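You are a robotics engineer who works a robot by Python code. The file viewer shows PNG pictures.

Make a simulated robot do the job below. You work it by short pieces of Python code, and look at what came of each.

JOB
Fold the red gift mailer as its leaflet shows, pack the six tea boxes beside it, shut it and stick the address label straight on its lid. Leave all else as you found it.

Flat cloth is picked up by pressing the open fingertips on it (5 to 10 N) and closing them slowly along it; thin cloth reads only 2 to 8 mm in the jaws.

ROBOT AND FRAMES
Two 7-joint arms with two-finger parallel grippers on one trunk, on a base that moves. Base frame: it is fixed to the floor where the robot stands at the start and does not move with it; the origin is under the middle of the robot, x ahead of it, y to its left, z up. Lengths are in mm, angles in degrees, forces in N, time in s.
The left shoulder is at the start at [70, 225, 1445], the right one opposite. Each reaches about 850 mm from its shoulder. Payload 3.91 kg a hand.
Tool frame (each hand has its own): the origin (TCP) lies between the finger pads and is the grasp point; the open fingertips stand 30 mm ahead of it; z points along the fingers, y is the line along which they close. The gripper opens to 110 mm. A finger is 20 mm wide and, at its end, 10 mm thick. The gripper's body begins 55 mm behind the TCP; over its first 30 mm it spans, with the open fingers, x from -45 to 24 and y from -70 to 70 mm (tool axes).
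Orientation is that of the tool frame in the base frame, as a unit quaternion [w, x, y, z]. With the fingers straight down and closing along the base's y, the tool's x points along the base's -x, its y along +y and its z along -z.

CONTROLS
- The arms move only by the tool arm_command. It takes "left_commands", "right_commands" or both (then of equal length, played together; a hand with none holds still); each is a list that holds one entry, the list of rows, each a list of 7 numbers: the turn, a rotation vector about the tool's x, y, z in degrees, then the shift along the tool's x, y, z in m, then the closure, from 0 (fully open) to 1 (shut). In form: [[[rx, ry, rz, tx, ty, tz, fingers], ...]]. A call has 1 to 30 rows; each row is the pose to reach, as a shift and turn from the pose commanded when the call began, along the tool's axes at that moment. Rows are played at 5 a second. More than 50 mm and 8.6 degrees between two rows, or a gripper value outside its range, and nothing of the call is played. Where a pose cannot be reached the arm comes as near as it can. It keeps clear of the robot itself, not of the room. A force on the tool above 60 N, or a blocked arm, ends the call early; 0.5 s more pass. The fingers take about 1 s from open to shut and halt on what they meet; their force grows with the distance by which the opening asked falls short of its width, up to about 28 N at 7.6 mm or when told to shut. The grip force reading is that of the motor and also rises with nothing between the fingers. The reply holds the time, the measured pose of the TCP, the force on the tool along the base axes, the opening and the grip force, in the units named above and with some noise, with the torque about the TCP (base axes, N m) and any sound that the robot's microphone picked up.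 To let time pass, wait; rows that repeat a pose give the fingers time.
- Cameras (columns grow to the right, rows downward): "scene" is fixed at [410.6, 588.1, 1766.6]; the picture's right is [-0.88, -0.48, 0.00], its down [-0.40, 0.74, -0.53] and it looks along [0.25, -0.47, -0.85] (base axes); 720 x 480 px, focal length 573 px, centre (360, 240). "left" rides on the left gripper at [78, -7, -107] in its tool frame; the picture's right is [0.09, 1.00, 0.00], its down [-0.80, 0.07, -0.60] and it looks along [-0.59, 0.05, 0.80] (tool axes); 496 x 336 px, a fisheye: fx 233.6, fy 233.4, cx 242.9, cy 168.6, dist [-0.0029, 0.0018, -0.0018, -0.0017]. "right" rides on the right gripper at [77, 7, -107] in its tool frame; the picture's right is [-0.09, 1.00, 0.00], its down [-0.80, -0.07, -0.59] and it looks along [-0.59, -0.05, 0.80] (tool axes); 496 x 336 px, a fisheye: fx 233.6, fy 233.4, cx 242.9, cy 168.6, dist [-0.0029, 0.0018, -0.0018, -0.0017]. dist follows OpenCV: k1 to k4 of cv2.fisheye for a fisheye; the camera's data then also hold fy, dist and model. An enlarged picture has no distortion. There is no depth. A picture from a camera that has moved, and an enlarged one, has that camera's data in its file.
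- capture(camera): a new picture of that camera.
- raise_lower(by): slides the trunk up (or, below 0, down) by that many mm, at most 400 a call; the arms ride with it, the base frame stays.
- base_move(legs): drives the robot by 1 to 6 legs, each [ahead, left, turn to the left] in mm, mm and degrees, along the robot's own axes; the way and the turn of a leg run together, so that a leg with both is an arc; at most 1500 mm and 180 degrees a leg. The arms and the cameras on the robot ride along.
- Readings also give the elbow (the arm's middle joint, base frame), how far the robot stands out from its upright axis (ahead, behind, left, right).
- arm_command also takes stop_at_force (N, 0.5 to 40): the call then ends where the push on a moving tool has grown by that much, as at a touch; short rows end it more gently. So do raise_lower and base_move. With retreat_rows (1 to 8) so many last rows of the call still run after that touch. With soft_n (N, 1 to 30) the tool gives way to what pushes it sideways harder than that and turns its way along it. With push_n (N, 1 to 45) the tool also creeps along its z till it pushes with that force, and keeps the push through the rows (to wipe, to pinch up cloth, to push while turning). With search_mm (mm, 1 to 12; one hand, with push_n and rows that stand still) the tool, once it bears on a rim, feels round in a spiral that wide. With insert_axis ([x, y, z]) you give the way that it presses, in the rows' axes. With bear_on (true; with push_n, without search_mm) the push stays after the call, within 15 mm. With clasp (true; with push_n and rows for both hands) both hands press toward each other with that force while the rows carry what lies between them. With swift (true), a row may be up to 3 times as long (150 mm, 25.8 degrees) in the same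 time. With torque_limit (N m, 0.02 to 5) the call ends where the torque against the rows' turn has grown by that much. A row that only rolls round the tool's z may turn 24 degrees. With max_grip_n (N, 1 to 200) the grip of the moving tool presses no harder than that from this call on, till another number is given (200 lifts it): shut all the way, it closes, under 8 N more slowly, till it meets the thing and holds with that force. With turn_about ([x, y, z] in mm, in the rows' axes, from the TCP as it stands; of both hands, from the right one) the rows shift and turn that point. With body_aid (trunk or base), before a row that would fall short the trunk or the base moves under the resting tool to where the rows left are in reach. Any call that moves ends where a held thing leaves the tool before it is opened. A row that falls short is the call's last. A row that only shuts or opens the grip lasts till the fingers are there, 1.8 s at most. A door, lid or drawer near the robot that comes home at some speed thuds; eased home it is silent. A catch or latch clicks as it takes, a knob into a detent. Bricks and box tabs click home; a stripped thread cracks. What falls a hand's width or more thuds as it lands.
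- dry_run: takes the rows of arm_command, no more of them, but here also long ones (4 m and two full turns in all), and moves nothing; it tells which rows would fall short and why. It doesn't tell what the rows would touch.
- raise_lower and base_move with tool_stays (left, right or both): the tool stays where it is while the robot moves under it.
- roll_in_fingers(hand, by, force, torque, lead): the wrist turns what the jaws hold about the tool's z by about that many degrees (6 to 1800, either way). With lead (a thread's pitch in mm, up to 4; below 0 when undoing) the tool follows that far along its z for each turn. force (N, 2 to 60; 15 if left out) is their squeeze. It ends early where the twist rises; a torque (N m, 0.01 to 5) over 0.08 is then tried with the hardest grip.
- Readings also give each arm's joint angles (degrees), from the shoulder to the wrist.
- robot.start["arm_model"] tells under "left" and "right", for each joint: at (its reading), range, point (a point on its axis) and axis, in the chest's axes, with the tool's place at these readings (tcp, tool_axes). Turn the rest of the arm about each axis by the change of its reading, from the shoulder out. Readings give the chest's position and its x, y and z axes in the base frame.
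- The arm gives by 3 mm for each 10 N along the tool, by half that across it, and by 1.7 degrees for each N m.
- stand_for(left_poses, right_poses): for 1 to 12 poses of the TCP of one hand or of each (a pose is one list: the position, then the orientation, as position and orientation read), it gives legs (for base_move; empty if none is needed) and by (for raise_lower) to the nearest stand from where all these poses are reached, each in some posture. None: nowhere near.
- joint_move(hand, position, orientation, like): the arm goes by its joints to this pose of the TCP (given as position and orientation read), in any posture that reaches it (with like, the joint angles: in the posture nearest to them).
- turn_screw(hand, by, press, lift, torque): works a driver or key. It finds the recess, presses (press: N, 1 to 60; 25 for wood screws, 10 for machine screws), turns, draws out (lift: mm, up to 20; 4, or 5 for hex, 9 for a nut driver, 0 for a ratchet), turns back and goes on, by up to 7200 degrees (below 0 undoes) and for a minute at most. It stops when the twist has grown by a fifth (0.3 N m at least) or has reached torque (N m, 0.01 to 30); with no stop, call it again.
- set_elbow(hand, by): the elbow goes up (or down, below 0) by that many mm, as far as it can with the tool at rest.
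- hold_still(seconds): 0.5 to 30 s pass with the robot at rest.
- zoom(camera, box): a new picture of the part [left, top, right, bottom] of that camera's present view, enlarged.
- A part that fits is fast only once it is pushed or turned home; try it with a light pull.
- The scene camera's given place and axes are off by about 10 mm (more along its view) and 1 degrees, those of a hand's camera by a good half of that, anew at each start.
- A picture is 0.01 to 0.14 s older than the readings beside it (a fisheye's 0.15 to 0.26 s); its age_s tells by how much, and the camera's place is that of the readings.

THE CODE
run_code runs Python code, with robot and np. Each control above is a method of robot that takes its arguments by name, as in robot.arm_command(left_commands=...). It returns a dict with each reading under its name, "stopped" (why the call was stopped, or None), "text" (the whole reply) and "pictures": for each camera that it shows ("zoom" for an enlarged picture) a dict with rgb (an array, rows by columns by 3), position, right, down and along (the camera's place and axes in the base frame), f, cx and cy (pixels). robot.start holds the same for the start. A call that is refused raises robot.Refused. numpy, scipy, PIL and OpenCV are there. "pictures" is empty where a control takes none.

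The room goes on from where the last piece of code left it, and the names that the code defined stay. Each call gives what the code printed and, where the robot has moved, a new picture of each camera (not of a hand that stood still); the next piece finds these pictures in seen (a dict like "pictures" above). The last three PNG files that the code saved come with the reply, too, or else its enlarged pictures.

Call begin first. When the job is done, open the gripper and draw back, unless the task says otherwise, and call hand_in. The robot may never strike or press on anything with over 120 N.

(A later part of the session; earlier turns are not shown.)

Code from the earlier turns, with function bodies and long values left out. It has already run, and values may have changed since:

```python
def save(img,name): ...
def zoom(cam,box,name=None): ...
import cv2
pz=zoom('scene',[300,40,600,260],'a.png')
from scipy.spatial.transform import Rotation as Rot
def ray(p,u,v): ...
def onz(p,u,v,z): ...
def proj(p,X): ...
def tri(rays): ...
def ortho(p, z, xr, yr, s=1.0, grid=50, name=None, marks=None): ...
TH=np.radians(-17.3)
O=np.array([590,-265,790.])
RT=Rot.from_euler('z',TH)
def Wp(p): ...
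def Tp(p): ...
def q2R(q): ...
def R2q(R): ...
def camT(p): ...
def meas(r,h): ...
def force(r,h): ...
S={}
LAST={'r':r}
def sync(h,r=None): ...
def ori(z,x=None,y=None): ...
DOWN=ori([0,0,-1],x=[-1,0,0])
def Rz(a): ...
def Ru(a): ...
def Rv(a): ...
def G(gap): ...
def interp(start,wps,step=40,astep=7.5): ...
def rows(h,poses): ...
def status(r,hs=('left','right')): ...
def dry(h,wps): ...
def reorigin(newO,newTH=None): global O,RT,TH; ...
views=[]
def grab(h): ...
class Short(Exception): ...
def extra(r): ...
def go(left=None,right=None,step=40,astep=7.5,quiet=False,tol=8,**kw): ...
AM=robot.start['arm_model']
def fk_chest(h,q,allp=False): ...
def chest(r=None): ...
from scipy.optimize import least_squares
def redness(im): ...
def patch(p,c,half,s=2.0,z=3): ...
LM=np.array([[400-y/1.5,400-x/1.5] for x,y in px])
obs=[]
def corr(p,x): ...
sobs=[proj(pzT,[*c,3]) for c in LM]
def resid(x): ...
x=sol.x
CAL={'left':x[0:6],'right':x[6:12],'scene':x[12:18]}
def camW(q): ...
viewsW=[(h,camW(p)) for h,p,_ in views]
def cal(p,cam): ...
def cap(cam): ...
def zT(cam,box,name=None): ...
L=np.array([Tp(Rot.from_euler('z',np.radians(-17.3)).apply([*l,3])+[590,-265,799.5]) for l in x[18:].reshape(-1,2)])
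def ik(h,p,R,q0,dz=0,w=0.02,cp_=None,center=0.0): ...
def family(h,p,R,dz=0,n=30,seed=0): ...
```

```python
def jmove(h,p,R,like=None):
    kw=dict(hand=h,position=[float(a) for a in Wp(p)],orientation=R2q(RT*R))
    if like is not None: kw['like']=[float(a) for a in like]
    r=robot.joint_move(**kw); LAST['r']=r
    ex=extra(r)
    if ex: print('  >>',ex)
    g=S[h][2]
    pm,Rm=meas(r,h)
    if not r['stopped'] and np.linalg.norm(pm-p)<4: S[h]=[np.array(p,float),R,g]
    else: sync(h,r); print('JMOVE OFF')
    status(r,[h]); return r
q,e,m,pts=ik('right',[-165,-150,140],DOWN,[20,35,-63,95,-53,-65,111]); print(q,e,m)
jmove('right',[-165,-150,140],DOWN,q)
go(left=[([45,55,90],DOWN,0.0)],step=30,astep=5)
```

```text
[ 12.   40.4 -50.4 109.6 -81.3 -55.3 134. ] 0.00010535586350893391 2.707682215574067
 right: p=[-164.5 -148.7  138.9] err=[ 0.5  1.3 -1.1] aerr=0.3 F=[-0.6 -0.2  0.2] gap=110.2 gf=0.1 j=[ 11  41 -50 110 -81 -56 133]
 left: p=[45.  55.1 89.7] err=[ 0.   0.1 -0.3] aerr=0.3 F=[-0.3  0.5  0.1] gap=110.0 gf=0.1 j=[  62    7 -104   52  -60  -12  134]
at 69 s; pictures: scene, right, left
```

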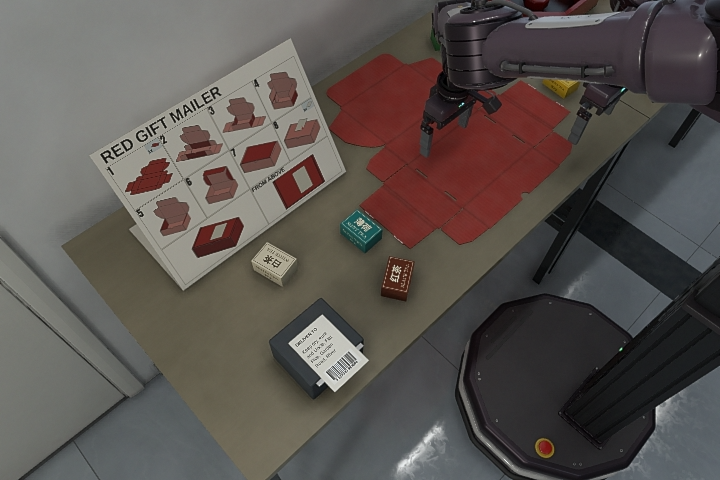

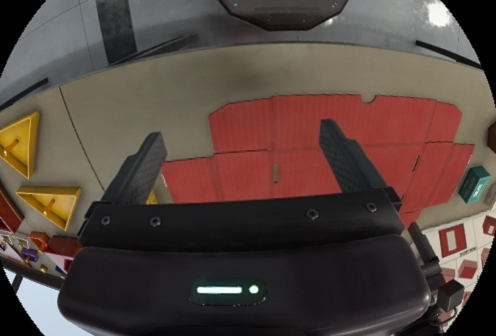

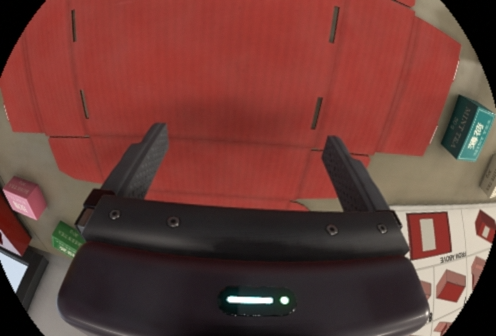

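```python
def touch(h,dvec,f=3,step=2):
    r=go(**{h:[(S[h][0]+np.array(dvec,float),)]},step=step,stop_at_force=f); return r
def bear(h,f=18,n=6):
    r=robot.arm_command(**{h+'_commands':[[[0,0,0,0,0,0,S[h][2]]]*n]},push_n=f,bear_on=True); LAST['r']=r
    print('  >>',extra(r)); sync(h,r); status(r,[h]); return r
go(left=[([45,50,45],DOWN,G(90))],step=30)
touch('left',[0,0,-20])
bear('left',20)
go(right=[([-172,-70,60],DOWN,1.0),([-172,-70,40],DOWN,1.0)],step=30)
touch('right',[0,0,-16],f=2,step=1)
```

```text
left: p=[44.4 50.3 43.9] err=[-0.6  0.3 -1.1] aerr=0.3 F=[ 0.8 -1.   0.2] gap=90.1 gf=0.1 j=[  57   -1 -105   36  -55   -9  128]
  >> ["stopped in row 7 (left hand): the force on the tool changed by as much as was asked; the commanded pose now lies on the row's line, as far along as the tool got"]
 left: p=[43.6 49.3 32.4] err=[0. 0. 0.] aerr=0.0 F=[ 0.3 -1.   0.4] gap=90.1 gf=0.1 j=[  55   -3 -106   31  -54   -7  126]
  >> []
 left: p=[43.8 49.2 32.1] err=[0. 0. 0.] aerr=0.0 F=[-5.8  3.5 21.1] gap=89.9 gf=0.0 j=[  55   -5 -106   28  -54   -6  125]
 right: p=[-171.7  -70.5   39.6] err=[ 0.3 -0.5 -0.4] aerr=0.4 F=[ 0.5 -0.6 -0.4] gap=0.0 gf=21.8 j=[ 15  28 -66  88 -51 -58 114]
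  >> ["stopped in row 13 (right hand): the force on the tool changed by as much as was asked; the commanded pose now lies on the row's line, as far along as the tool got"]
 right: p=[-171.1  -71.1   31.1] err=[0. 0. 0.] aerr=0.0 F=[-1.5  0.2 -0.2] gap=0.0 gf=21.3 j=[ 15  28 -68  87 -48 -56 112]
at 79 s; pictures: scene, right, left
```

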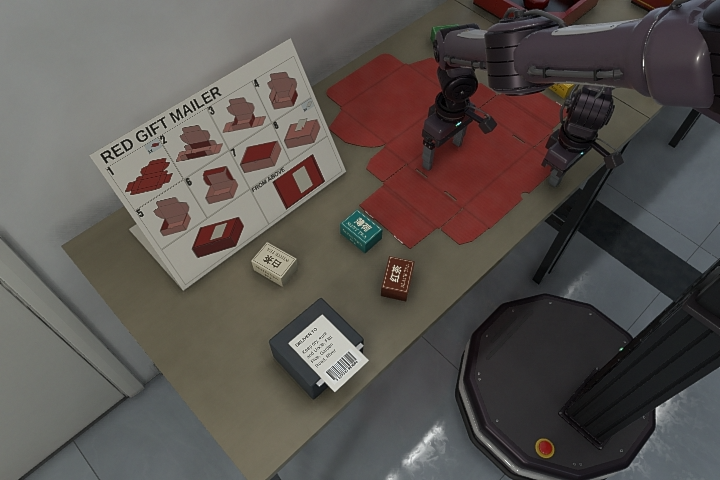

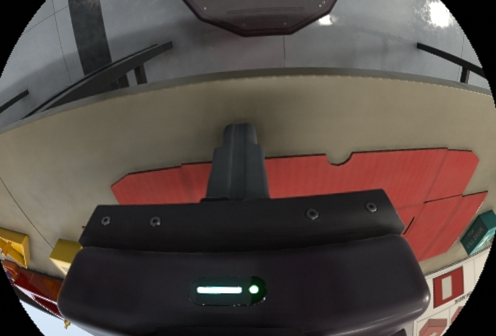

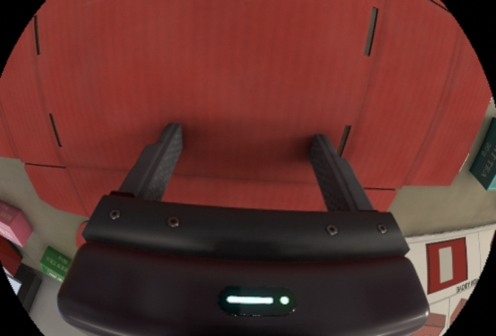

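```python
def mf(sec=0.6,hs=('left','right'),pr=True):
    r=robot.hold_still(seconds=sec); LAST['r']=r; out={}
    for h in hs:
        out[h]=RT.inv().apply(r[h+'_mean force'])
        if pr: print('  ',h,'p',meas(r,h)[0],'cmd',S[h][0],'meanF',np.round(out[h],2).tolist())
    ex=extra(r)
    if ex: print('  >>',ex)
    return out
def rel(h,d,**kw): return go(**{h:[(S[h][0]+np.array(d,float),)]},**kw)
mf(hs=['right'])
for i in range(3):
    rel('right',[0,0,-0.4],quiet=True); f=mf(hs=['right'])['right']
    if f[2]>0.8: break
rel('right',[0,0,0.5],quiet=True); mf(hs=['right'])
rel('right',[7,0,0],quiet=True,step=2); mf(hs=['right'])
for i in range(8):
    rel('right',[0.7,0,0],quiet=True); f=mf(hs=['right'])['right']
    if f[0]<-5: break
mf()
```

```text
right p [-171.1  -71.2   31.2] cmd [-171.1  -71.1   31.1] meanF [-0.48, 0.15, 0.29]
   right p [-171.   -71.2   31.1] cmd [-171.1  -71.1   30.7] meanF [-1.78, -0.97, 3.76]
   right p [-171.9  -69.3   31. ] cmd [-171.1  -71.1   31.2] meanF [0.39, 0.16, 0.49]
   right p [-164.4  -70.    31.3] cmd [-164.1  -71.1   31.2] meanF [-0.31, -0.5, -0.08]
   right p [-164.5  -70.    31.3] cmd [-163.4  -71.1   31.2] meanF [0.79, -0.37, 0.41]
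   right p [-163.8  -69.9   31.3] cmd [-162.7  -71.1   31.2] meanF [-0.87, -0.17, 0.64]
   right p [-162.2  -69.6   30.3] cmd [-162.   -71.1   31.2] meanF [-1.58, -0.53, 0.62]
   right p [-162.   -69.7   30.3] cmd [-161.3  -71.1   31.2] meanF [-3.43, -0.09, 0.9]
   right p [-162.   -69.7   30.3] cmd [-160.6  -71.1   31.2] meanF [-4.41, -0.98, 1.43]
   right p [-161.7  -69.8   30.3] cmd [-159.9  -71.1   31.2] meanF [-5.18, -0.55, 1.04]
   left p [44.1 49.1 32.1] cmd [43.8 49.2 32.1] meanF [-4.03, 1.21, 21.22]
   right p [-161.7  -69.8   30.3] cmd [-159.9  -71.1   31.2] meanF [-5.26, -0.31, 1.65]
at 90 s; pictures: scene, right
```

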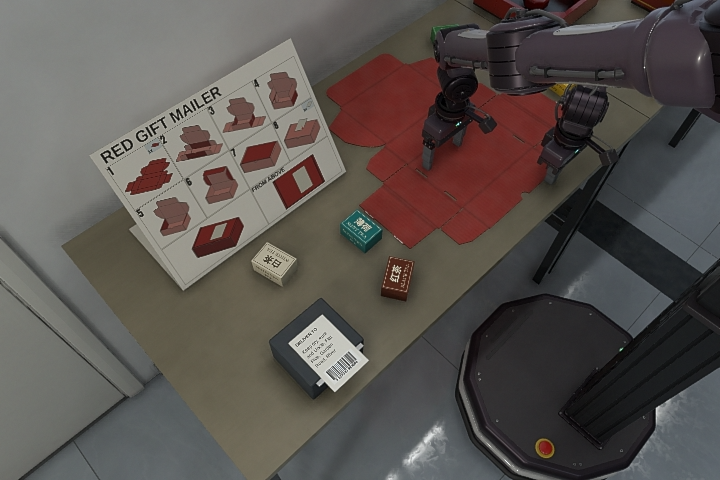

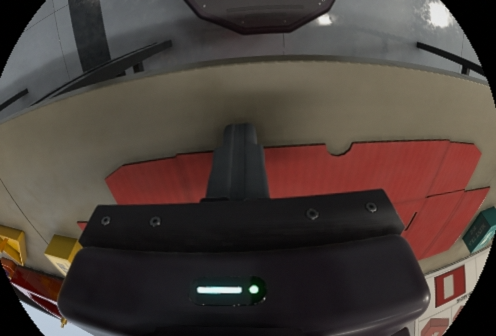

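```python
p0=S['right'][0].copy()
for ph in (3,6,10,15,20,25,30):
    a=np.radians(ph)
    go(right=[(p0+[73*(1-np.cos(a)),0,73*np.sin(a)],)],step=2.5,quiet=True); print(ph,end=''); mf(hs=['right'])
zT('scene',[400,110,620,260],'a.png')
```

```text
3   right p [-160.9  -70.6   33.2] cmd [-159.8  -71.1   35. ] meanF [-2.82, -0.24, -0.23]
6   right p [-160.7  -69.4   37.6] cmd [-159.5  -71.1   38.8] meanF [-0.02, 0.0, 0.07]
10   right p [-160.   -69.7   42.8] cmd [-158.8  -71.1   43.9] meanF [0.31, -0.11, -0.11]
15   right p [-158.3  -70.3   49.2] cmd [-157.4  -71.1   50.1] meanF [-0.09, -0.33, 0.39]
20   right p [-156.2  -70.2   55.5] cmd [-155.5  -71.1   56.2] meanF [-0.0, 0.07, -0.06]
25   right p [-153.1  -69.4   61. ] cmd [-153.   -71.1   62.1] meanF [-0.28, 0.16, -0.07]
30   right p [-150.   -70.4   67.6] cmd [-150.1  -71.1   67.7] meanF [-0.25, -0.16, -0.14]
at 101 s; pictures: scene, right, a.png
```

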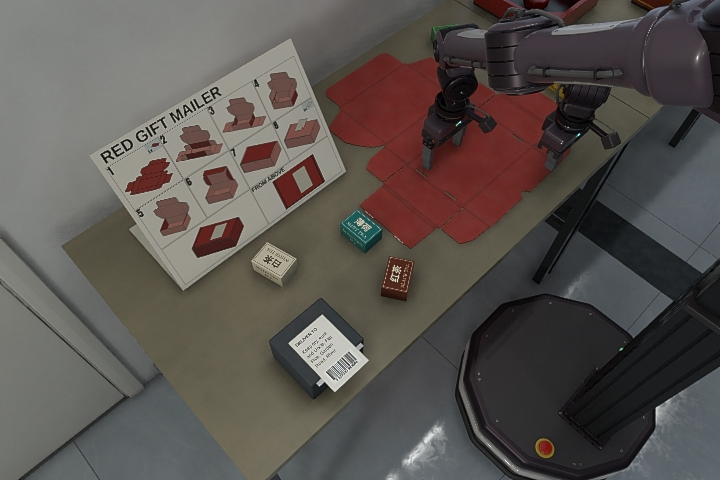

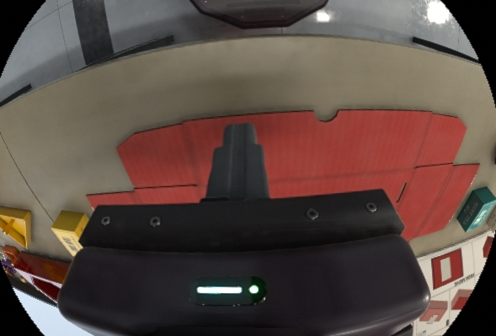

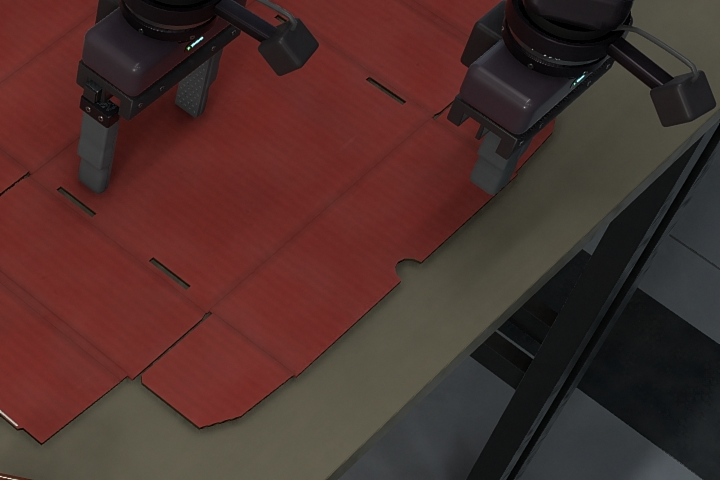

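```python
a=zT('left',[140,110,210,180])['rgb'];b=zT('left',[290,120,360,190])['rgb'];c=zT('right',[290,80,370,160])['rgb']
def gam(im,g=0.55): return (255*(im/255.)**g).astype(np.uint8)
save(np.hstack([gam(a),gam(b),c]),'a.png')
p=zT('scene',[410,120,480,180]); p2=zT('scene',[520,130,590,190]); save(np.hstack([gam(p['rgb']),gam(p2['rgb'])]),'b.png')
```

```text
at 101 s; pictures: a.png, b.png
```

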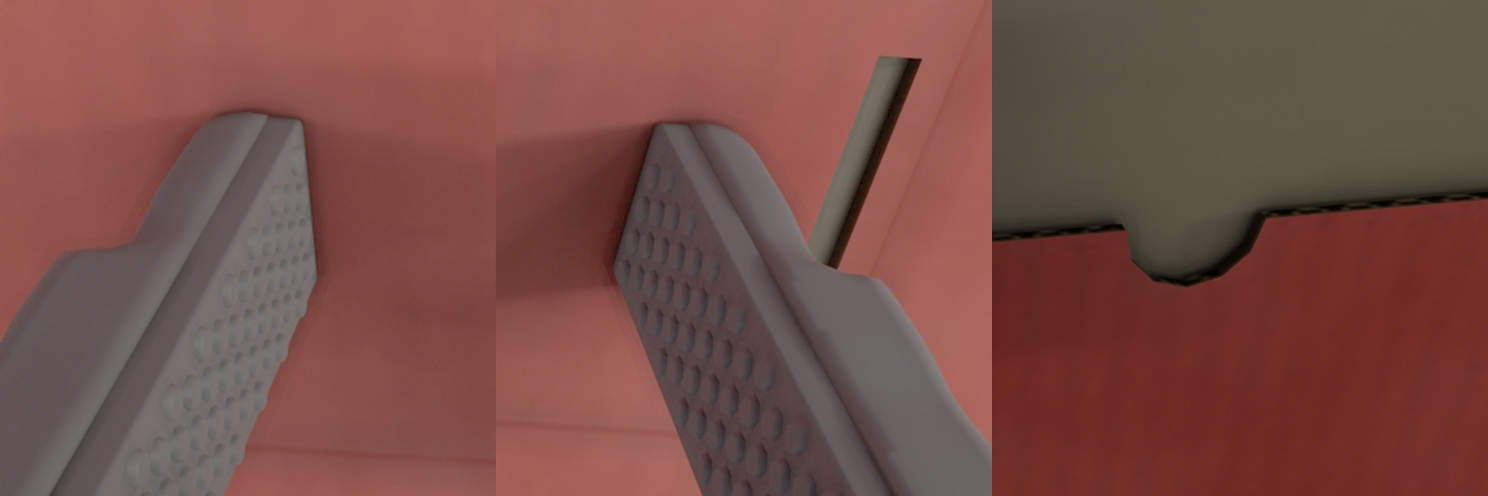

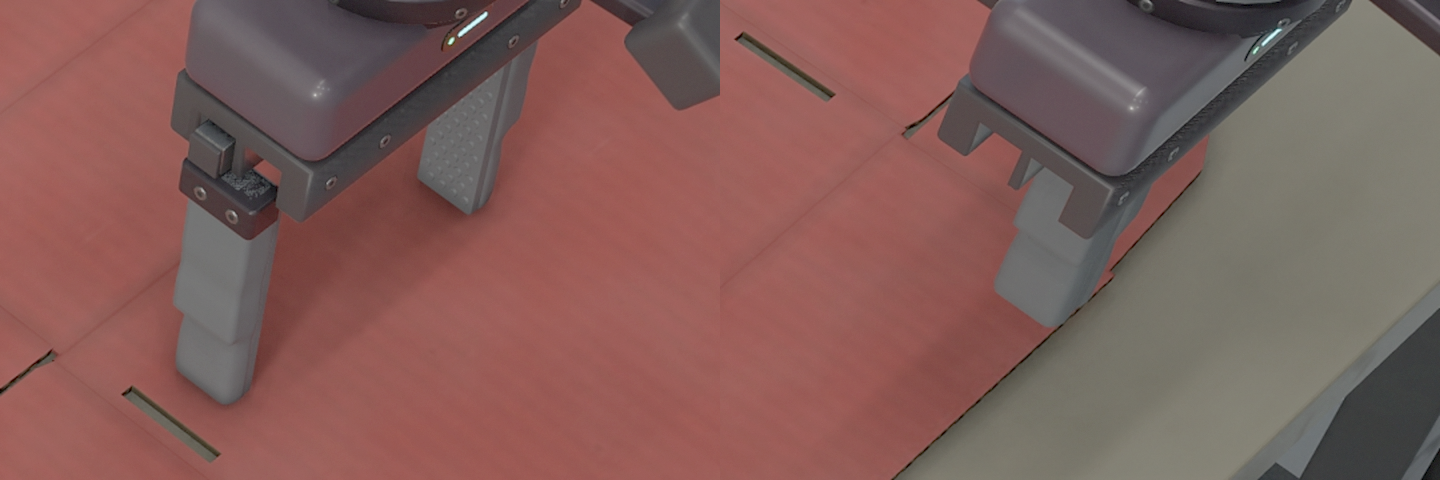

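```python
go(right=[([-168,-71.1,60],),([-168,-71.1,34],),([-168,-71.1,31.0],)],step=15,quiet=True); mf(hs=['right'])
go(right=[([-163,-71.1,31.0],),([-158.5,-71.1,31.0],)],step=1.5,quiet=True); mf()
def edgepic(cam,X,half=22):
    p=cap(cam); c=proj(p,X); z=zT(cam,[c[0]-half,c[1]-half,c[0]+half,c[1]+half]); im=np.ascontiguousarray(z['rgb'])
    for dz in (0,3,6,9):
        a=proj(z,np.array(X)+[0,0,dz]); cv2.circle(im,(int(a[0]),int(a[1])),2,(0,255,0),-1)
    return im
ims=[edgepic('right',[-152,-15,0])]
p0=S['right'][0].copy()
for dz in (1,2,3,4,5):
    go(right=[(p0+[dz*dz/146,0,dz],)],quiet=True); print(dz,end=''); mf(0.5,hs=['right']); ims.append(edgepic('right',[-152,-15,0]))
save(np.vstack([np.hstack(ims[:3]),np.hstack(ims[3:])]),'a.png')
```

```text
right p [-167.9  -70.1   30.9] cmd [-168.   -71.1   31. ] meanF [-1.56, -0.46, 2.39]
   left p [44.3 49.6 33.5] cmd [43.8 49.2 32.1] meanF [-3.1, 0.58, 19.49]
   right p [-160.6  -71.6   30.5] cmd [-158.5  -71.1   31. ] meanF [-5.95, -2.21, 5.49]
1   right p [-160.5  -71.6   30.5] cmd [-158.5  -71.1   32. ] meanF [-5.91, -2.02, 2.83]
2   right p [-160.8  -71.4   30.2] cmd [-158.5  -71.1   33. ] meanF [-5.05, -1.52, 0.62]
3   right p [-160.7  -70.3   32.8] cmd [-158.4  -71.1   34. ] meanF [-2.94, -0.7, -0.45]
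4   right p [-160.1  -70.3   33. ] cmd [-158.4  -71.1   35. ] meanF [-3.88, -0.3, -1.39]
5   right p [-160.6  -71.3   34.7] cmd [-158.3  -71.1   36. ] meanF [-4.29, -0.69, -0.74]
at 109 s; pictures: scene, right, a.png
```

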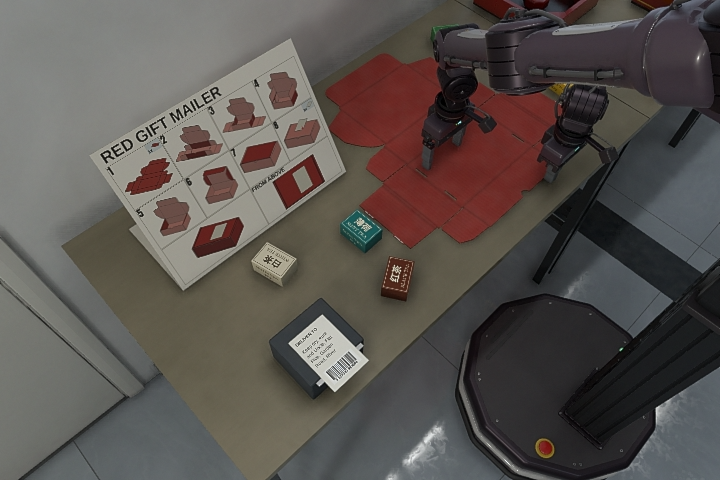

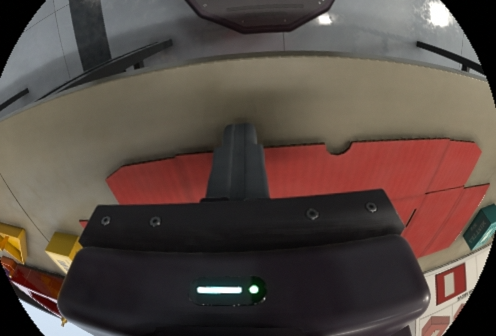

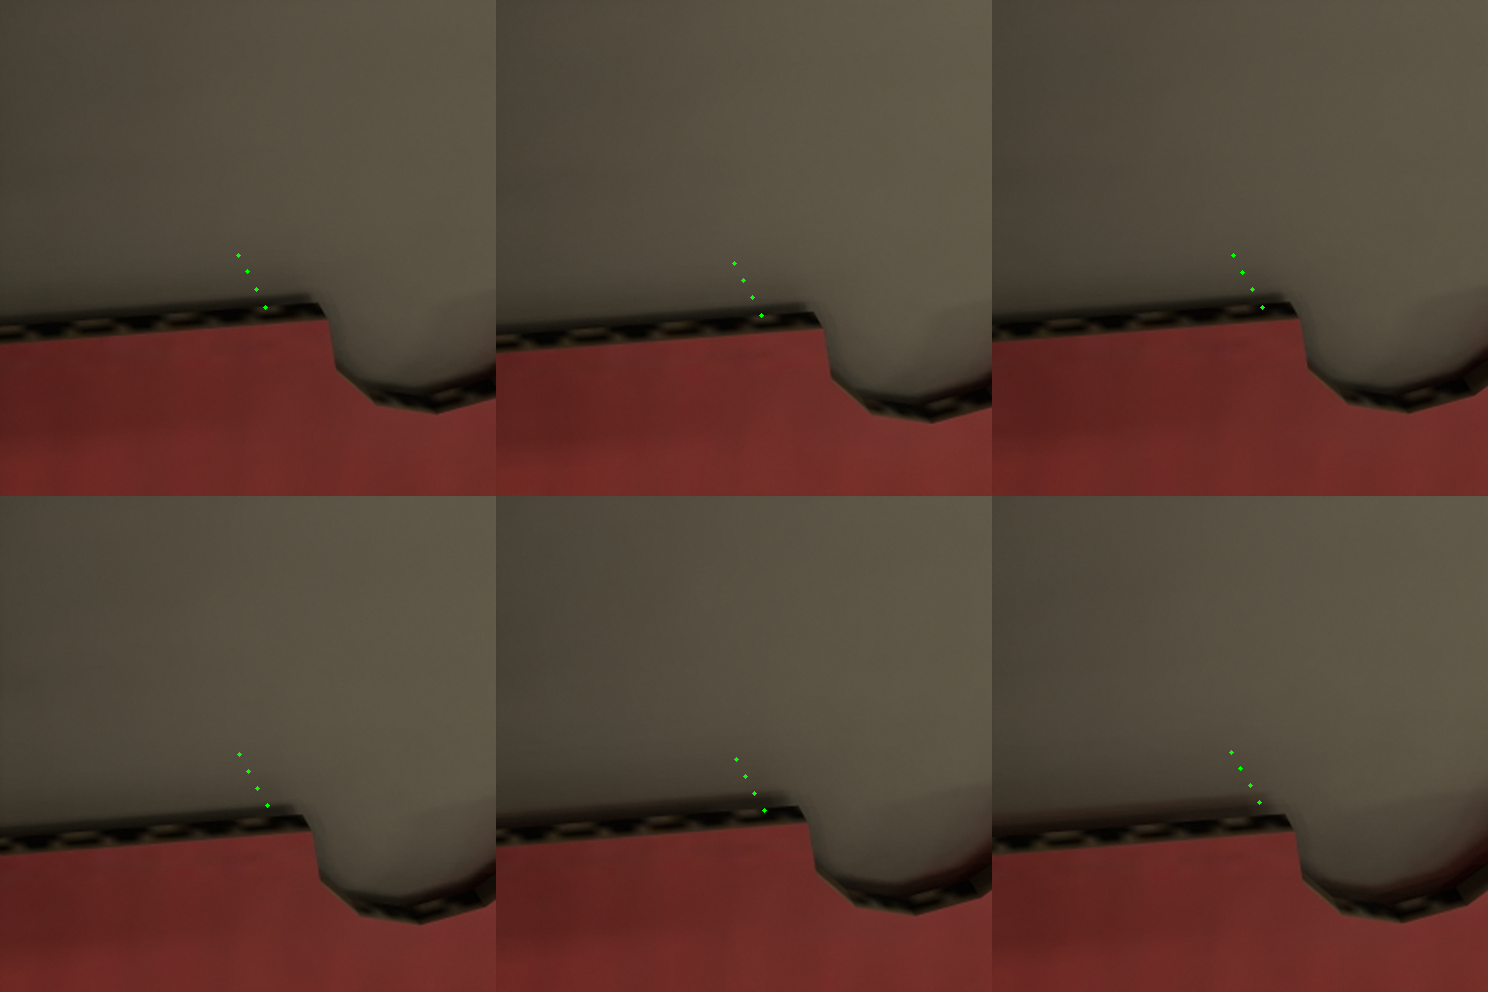

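```python
for ph in (7,10,14,18,23,28,34,40):
    a=np.radians(ph); a0=np.radians(4)
    go(right=[(p0+[73*(np.cos(a0)-np.cos(a+a0))+0.3,0,73*(np.sin(a+a0)-np.sin(a0))+1],)],step=2.5,quiet=True); print(ph,end=''); f=mf(0.5,hs=['right'])['right']
    if f[0]>-0.5 or f[0]<-14: break
zT('scene',[400,110,620,260],'a.png')
```

```text
7   right p [-157.8  -71.8   39.7] cmd [-157.   -71.1   40.8] meanF [-0.03, -0.15, -0.23]
at 111 s; pictures: scene, right, a.png
```

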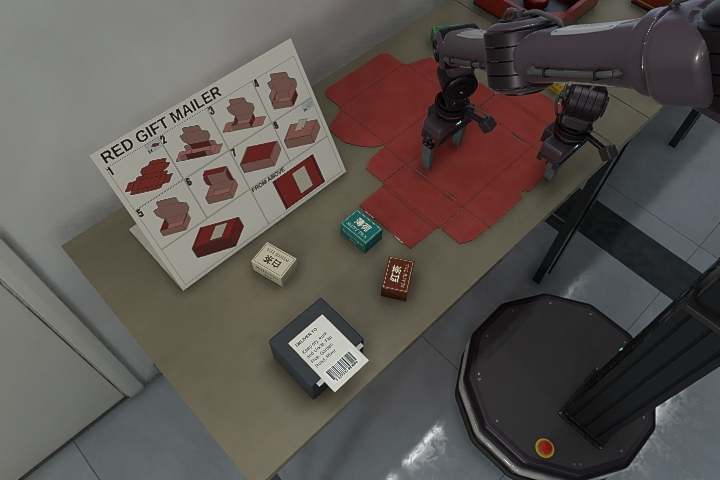

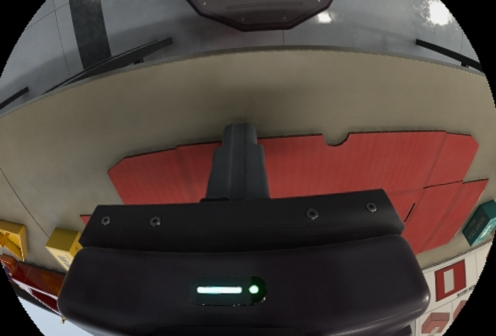

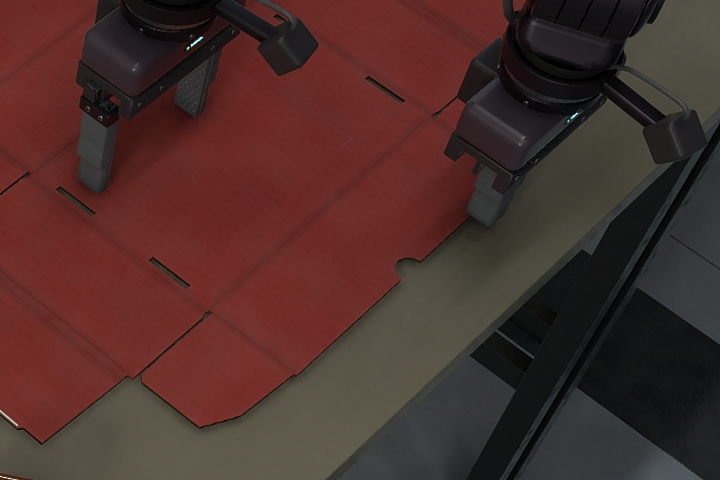

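```python
go(right=[([-175,-71.1,50],),([-175,-71.1,90],)],step=15,quiet=True)
def grid_on(p,pts,col=(0,255,0),r=2,im=None):
    im=np.ascontiguousarray(p['rgb'].copy()) if im is None else im
    for X in pts:
        a=proj(p,X); cv2.circle(im,(int(round(a[0])),int(round(a[1]))),r,col,-1)
    return im
def zat(cam,X,half=25,name=None,asp=None):
    p=cap(cam); c=proj(p,X); hw=half*(1.5 if cam=='scene' else 1)
    H,W_=p['rgb'].shape[:2]
    c[0]=np.clip(c[0],hw,W_-hw); c[1]=np.clip(c[1],half,H-half)
    return zT(cam,[c[0]-hw,c[1]-half,c[0]+hw,c[1]+half],name)
za=zat('right',[-152,0,3],35); zb=zat('scene',[-152,0,3],40)
save(grid_on(za,[[-152,10,3],[-152,-10,3],[-152,10,0]]),'a.png'); save(grid_on(zb,[[-152,10,3],[-152,-10,3]]),'b.png')
```

```text
at 112 s; pictures: scene, right, a.png, b.png
```

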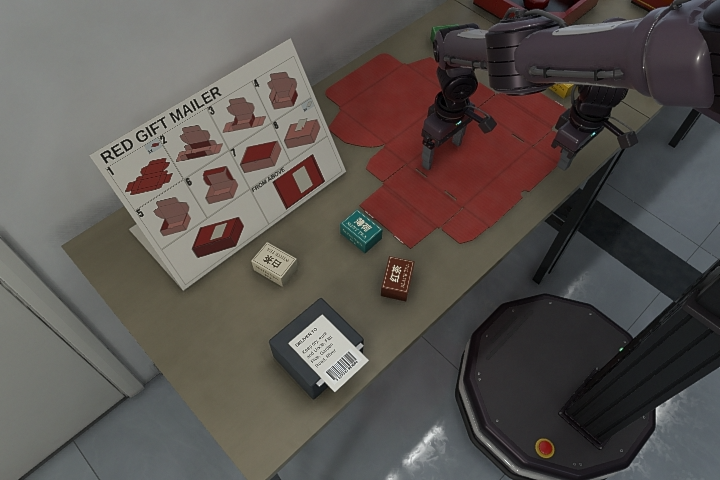

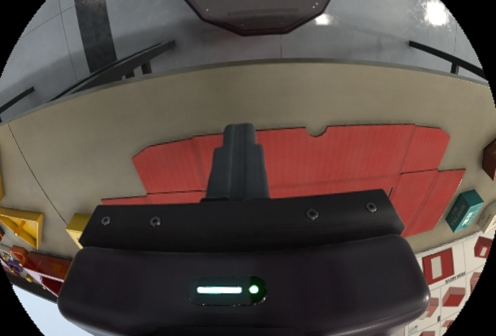

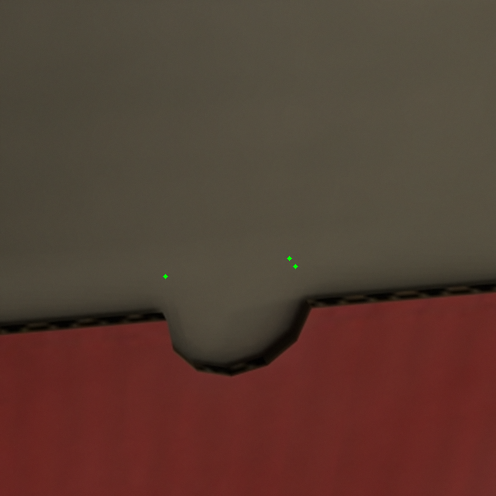

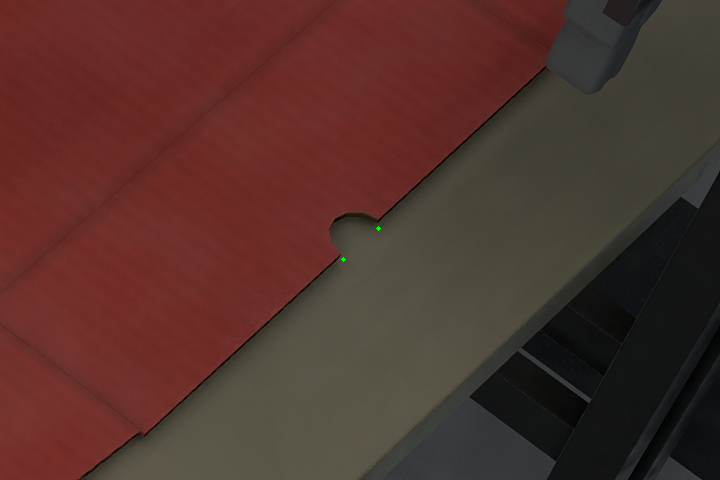

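```python
go(right=[([-175,-71.1,90],DOWN,G(60))]*6,quiet=True); r=robot.hold_still(seconds=0.5); LAST['r']=r
tipobs={}
ims=[]
for h in ('left','right'):
    P,R=meas(r,h); gp=r[h+'_finger_gap']
    pts=[P+R.apply([sx*10,sy*gp/2,30]) for sx in (1,-1) for sy in (1,-1)]
    z=zT(h,[150,60,350,196]); tipobs[h]=(z,P,R,gp)
    print(h,z['rgb'].shape,[proj(z,X) for X in pts], z['along'], cap(h)['along'])
    im=grid_on(z,pts,r=1); ims.append(cv2.resize(gam(im),None,fx=2.5,fy=2.5,interpolation=cv2.INTER_CUBIC))
save(ims[0],'a.png');save(ims[1],'b.png')
```

```text
left (496, 496, 3) [array([381.4, 271.7]), array([ 91.8, 248.5]), array([365.5, 324.8]), array([ 96.7, 304.5])] [ 0.6  0.  -0.8] [ 0.6  0.  -0.8]
right (496, 496, 3) [array([314.4, 235.9]), array([121.6, 250. ]), array([313.1, 292.7]), array([133.9, 304.7])] [ 0.6 -0.1 -0.8] [ 0.6 -0.1 -0.8]
at 114 s; pictures: scene, right, a.png, b.png
```

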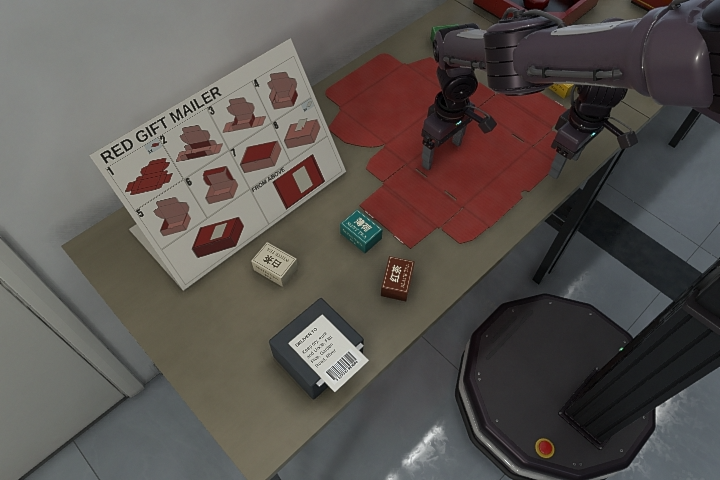

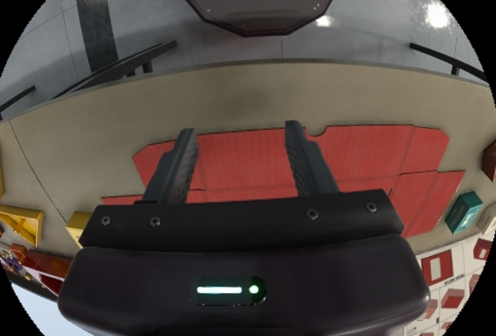

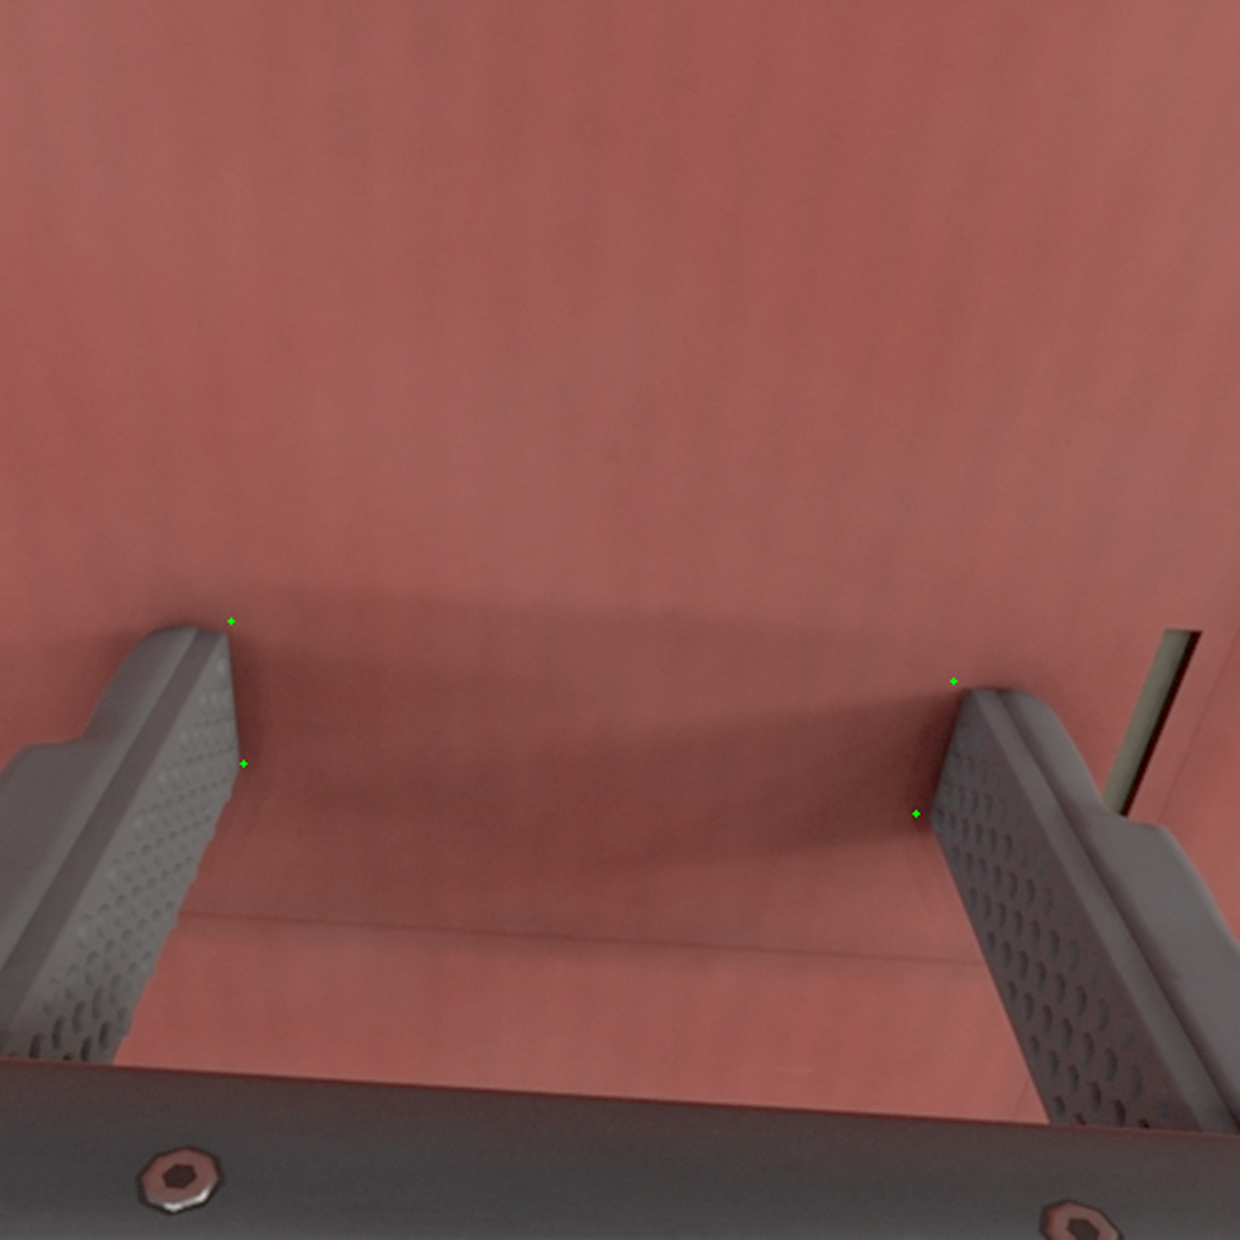

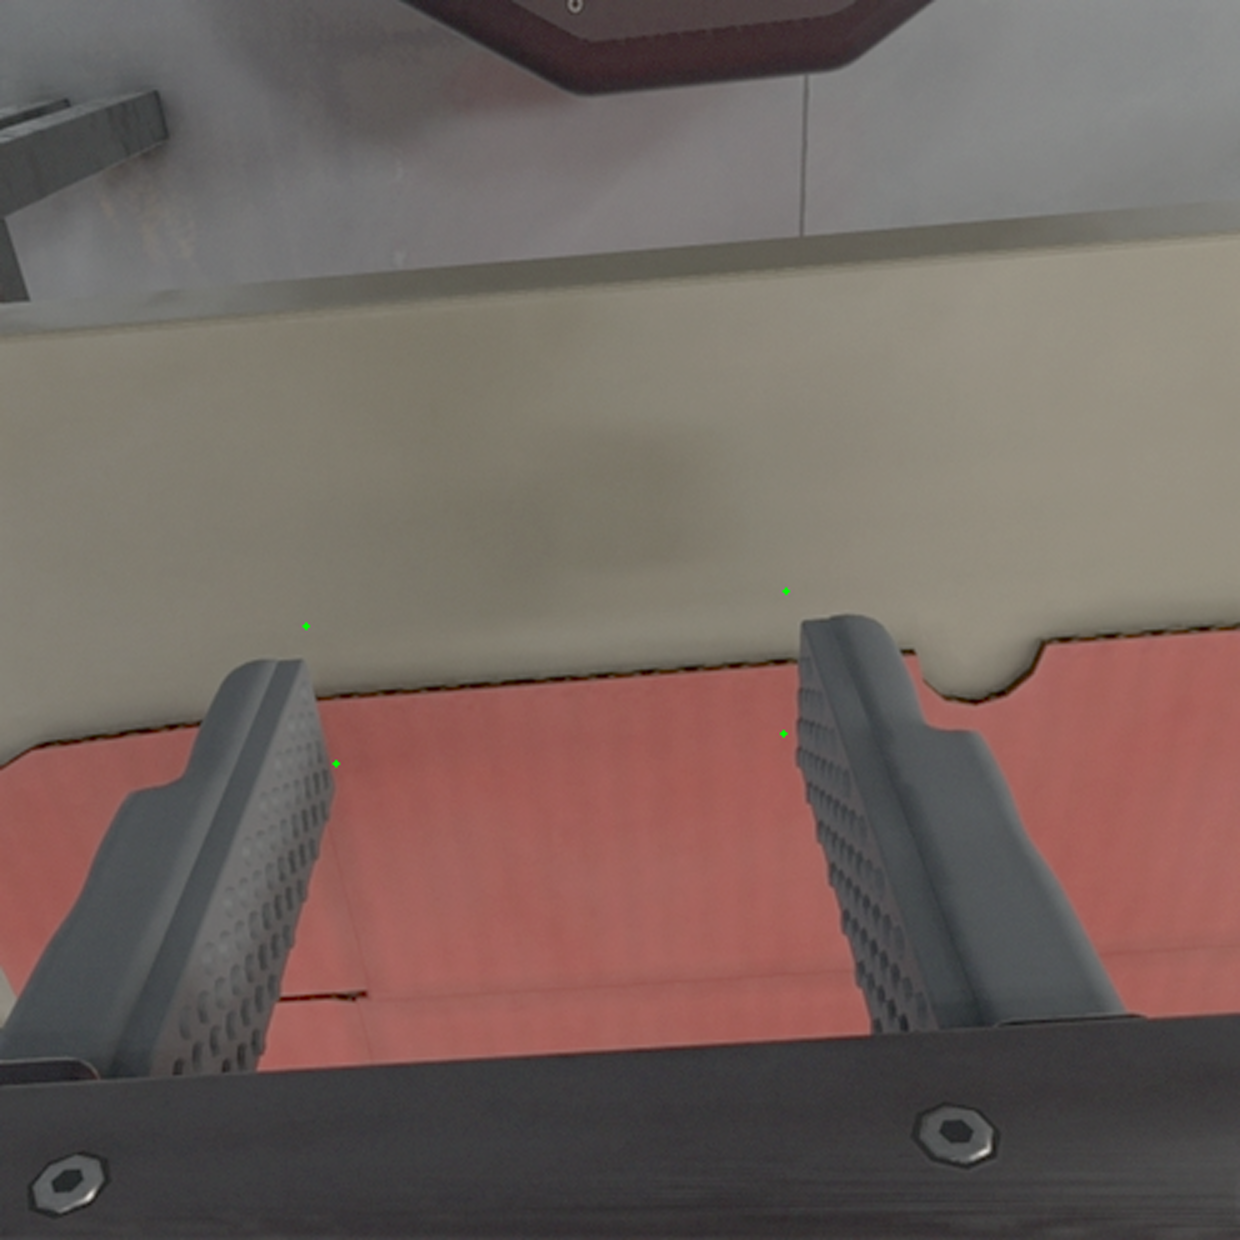

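```python
tp={'left':[(968,688),(227,632),(932,822),(240,772)],'right':[(802,621),(303,659),(797,765),(333,790)]}
def uncorr(q,x):
    M2=np.column_stack([q['right'],q['down'],q['along']]); M=M2@Rot.from_rotvec(np.radians(x[3:6])).as_matrix().T
    p=dict(q); p['position']=q['position']-M@x[:3]; p['right'],p['down'],p['along']=M.T; return p
rawtip={h:uncorr(tipobs[h][0],CAL[h]) for h in tp}
vraw=[(h,camT(p)) for h,p in viewsW]; pzT=camT(pz)
def resid2(x):
    C={'left':x[0:6],'right':x[6:12],'scene':x[12:18]}; Lx=np.c_[x[18:].reshape(-1,2),np.full(len(LM),3.)]
    cams=[corr(p,C[h]) for h,p in vraw]; out=[]
    for vi,li,uv in obs: out+=list((proj(cams[vi],Lx[li])-uv)/0.8)
    sc=corr(pzT,C['scene']); out+=list(((proj(sc,Lx)-np.array(sobs))/0.7).ravel())
    for h in tp:
        _,P,R,gp=tipobs[h]; pts=np.array([P+R.apply([sx*9.8,sy*(gp/2+0.7),29.8]) for sx in (1,-1) for sy in (1,-1)])
        out+=list(((proj(corr(rawtip[h],C[h]),pts)-(np.array(tp[h])/2.5-0.3))/0.4).ravel())
    out+=list(x[0:3]/5)+list(x[3:6]/.6)+list(x[6:9]/5)+list(x[9:12]/.6)+list(x[12:15]/12)+list(x[15:18]/1.)
    return np.array(out)
sol=least_squares(resid2,np.r_[CAL['left'],CAL['right'],CAL['scene'],L[:,:2].ravel()],loss='soft_l1',f_scale=2)
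x2=sol.x; print(np.round(x2[:18].reshape(3,6),2).tolist()); rr=resid2(x2); print(np.sqrt((rr[:2*len(obs)]**2).mean())*0.8, rr[-34:-18]*0.4)
L2=x2[18:].reshape(-1,2); print(L2[:9], (L2-L[:,:2]).mean(0))
CAL={'left':x2[0:6],'right':x2[6:12],'scene':x2[12:18]}
```

```text
[[-1.06, -0.39, -3.95, -0.42, -0.75, 0.06], [-0.34, 0.09, -4.28, -0.96, 0.15, -0.19], [-5.1, -1.49, -5.73, 0.09, 0.59, -0.23]]
0.7321494005130887 [ 0.2  0.9  0.3  0.1 -1.5 -0.6  0.1 -0.9 -0.4  0.2  0.1 -0.1 -0.2 -2.4  0.5  0.3]
[[  41.9  116.8]
 [ -42.3  117.5]
 [  40.9 -116. ]
 [ -41.9 -116.5]
 [-150.4    2.5]
 [  72.   274.2]
 [ -73.3  275. ]
 [  71.4 -271.8]
 [ -73.6 -271.4]] [-0.7  0.5]
at 114 s; pictures: none, as the robot has not moved
```

```python
go(left=[([45,50,50],),([30,110,120],)],right=[([-150,-100,120],DOWN,0.0)],step=25)
r=robot.raise_lower(by=-70,tool_stays='both'); LAST['r']=r; print(extra(r)); status(r); sync('left'); sync('right')
RL90=Rz(-90)*DOWN; RR90=Rz(90)*DOWN
go(left=[([0,100,100],Ru(-12)*RL90,G(90))],right=[([-110,-90,100],Ru(0)*RR90,0.0)],step=25,astep=6)
print(r['chest position'])
```

```text
left: p=[ 29.2 111.9 113.3] err=[-0.8  1.9 -6.7] aerr=0.2 F=[-0.8 -0.1  0.1] gap=89.8 gf=0.0 j=[  63   20 -101   68  -62  -15  135]
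 right: p=[-149.6  -97.2  118.9] err=[ 0.4  2.8 -1.1] aerr=0.4 F=[-0.2  0.4 -0.2] gap=109.7 gf=0.0 j=[ 14  30 -53 100 -79 -61 132]
[]
 left: p=[ 29.1 112.3 112.9] err=[-0.9  2.3 -7.1] aerr=0.2 F=[ 0.6 -0.   0.2] gap=89.8 gf=0.0 j=[ 70  25 -97  79 -71 -15 142]
 right: p=[-149.8  -97.5  119.3] err=[ 0.2  2.5 -0.7] aerr=0.4 F=[ 0.1 -0.4  0. ] gap=109.7 gf=0.1 j=[ 48  36 -84 114 -84 -39 164]
 left: p=[-1.2 98.8 99.7] err=[-1.2 -1.2 -0.3] aerr=0.2 F=[ 0.5  1.1 -0.2] gap=89.8 gf=0.0 j=[  77   31 -113   90  -50   -5   56]
 right: p=[-109.5  -89.5  100. ] err=[0.5 0.5 0. ] aerr=0.4 F=[ 0.2  0.5 -0.4] gap=109.7 gf=0.0 j=[  70   30 -110  106  -65  -24   74]
[165.6, -129.3, 1373.9]
at 122 s; pictures: scene, right, left
```

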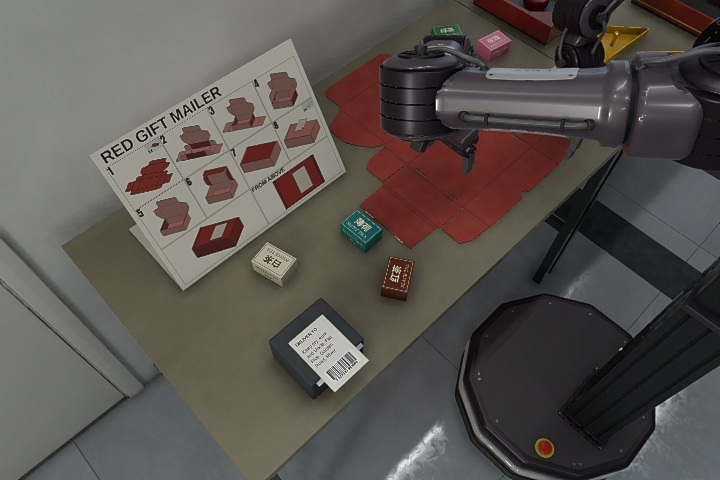

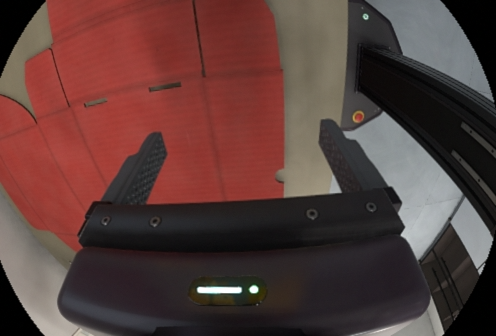

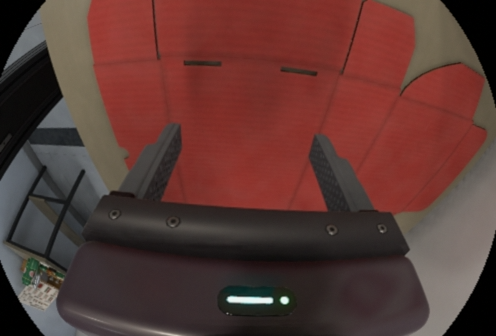

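```python
def at(X,R,pt): return np.array(X,float)-R.apply(pt)
Rl=Ru(-12)*RL90
go(left=[(at([5,98,15],Rl,[0,0,30]),Rl)],step=20)
touch('left',[0,0,-20]); bear('left',30,8)
Rr=Rv(-5)*RR90; PAD=np.array([0,55,30.])
go(right=[(at([-160,-45,30],Rr,PAD),Rr),(at([-160,-45,6],Rr,PAD),Rr)],step=15,astep=4)
touch('right',[0,0,-10],f=2,step=1); mf()
print(S['right'][0]+Rr.apply(PAD))
zT('right',[290,90,370,170],'a.png')
```

```text
left: p=[  5.7 103.6  44.6] err=[ 0.7 -0.6  0.3] aerr=0.3 F=[ 0.1 -0.6  0.1] gap=89.8 gf=0.1 j=[  71   27 -116   80  -44   -4   51]
  >> ["stopped in row 7 (left hand): the force on the tool changed by as much as was asked; the commanded pose now lies on the row's line, as far along as the tool got"]
 left: p=[  5.5 103.9  34.9] err=[0. 0. 0.] aerr=0.0 F=[-1.2 -0.1 -0.6] gap=89.8 gf=0.0 j=[  70   26 -116   78  -43   -4   51]
  >> []
 left: p=[  4.6 101.7  34.3] err=[0. 0. 0.] aerr=0.0 F=[-8.   6.4 28.5] gap=89.7 gf=0.0 j=[  69   25 -116   77  -43   -3   50]
 right: p=[-109.2  -48.1   41.3] err=[-1.4 -3.1  0.6] aerr=0.5 F=[0.  0.5 0.3] gap=109.7 gf=0.1 j=[  63   20 -113   94  -57  -32   71]
  >> ["stopped in row 7 (right hand): the force on the tool changed by as much as was asked; the commanded pose now lies on the row's line, as far along as the tool got"]
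 right: p=[-109.6  -46.1   36.8] err=[0. 0. 0.] aerr=0.0 F=[ 0.2 -0.  -0.7] gap=109.7 gf=0.1 j=[  63   20 -113   93  -56  -32   71]
   left p [  4.7 101.6  34.3] cmd [  4.6 101.7  34.3] meanF [-6.72, 5.93, 27.32]
   right p [-109.7  -46.1   36.9] cmd [-109.6  -46.1   36.8] meanF [-0.29, -0.18, 0.17]
[-161.8  -46.1    2.1]
at 132 s; pictures: scene, right, left, a.png
```

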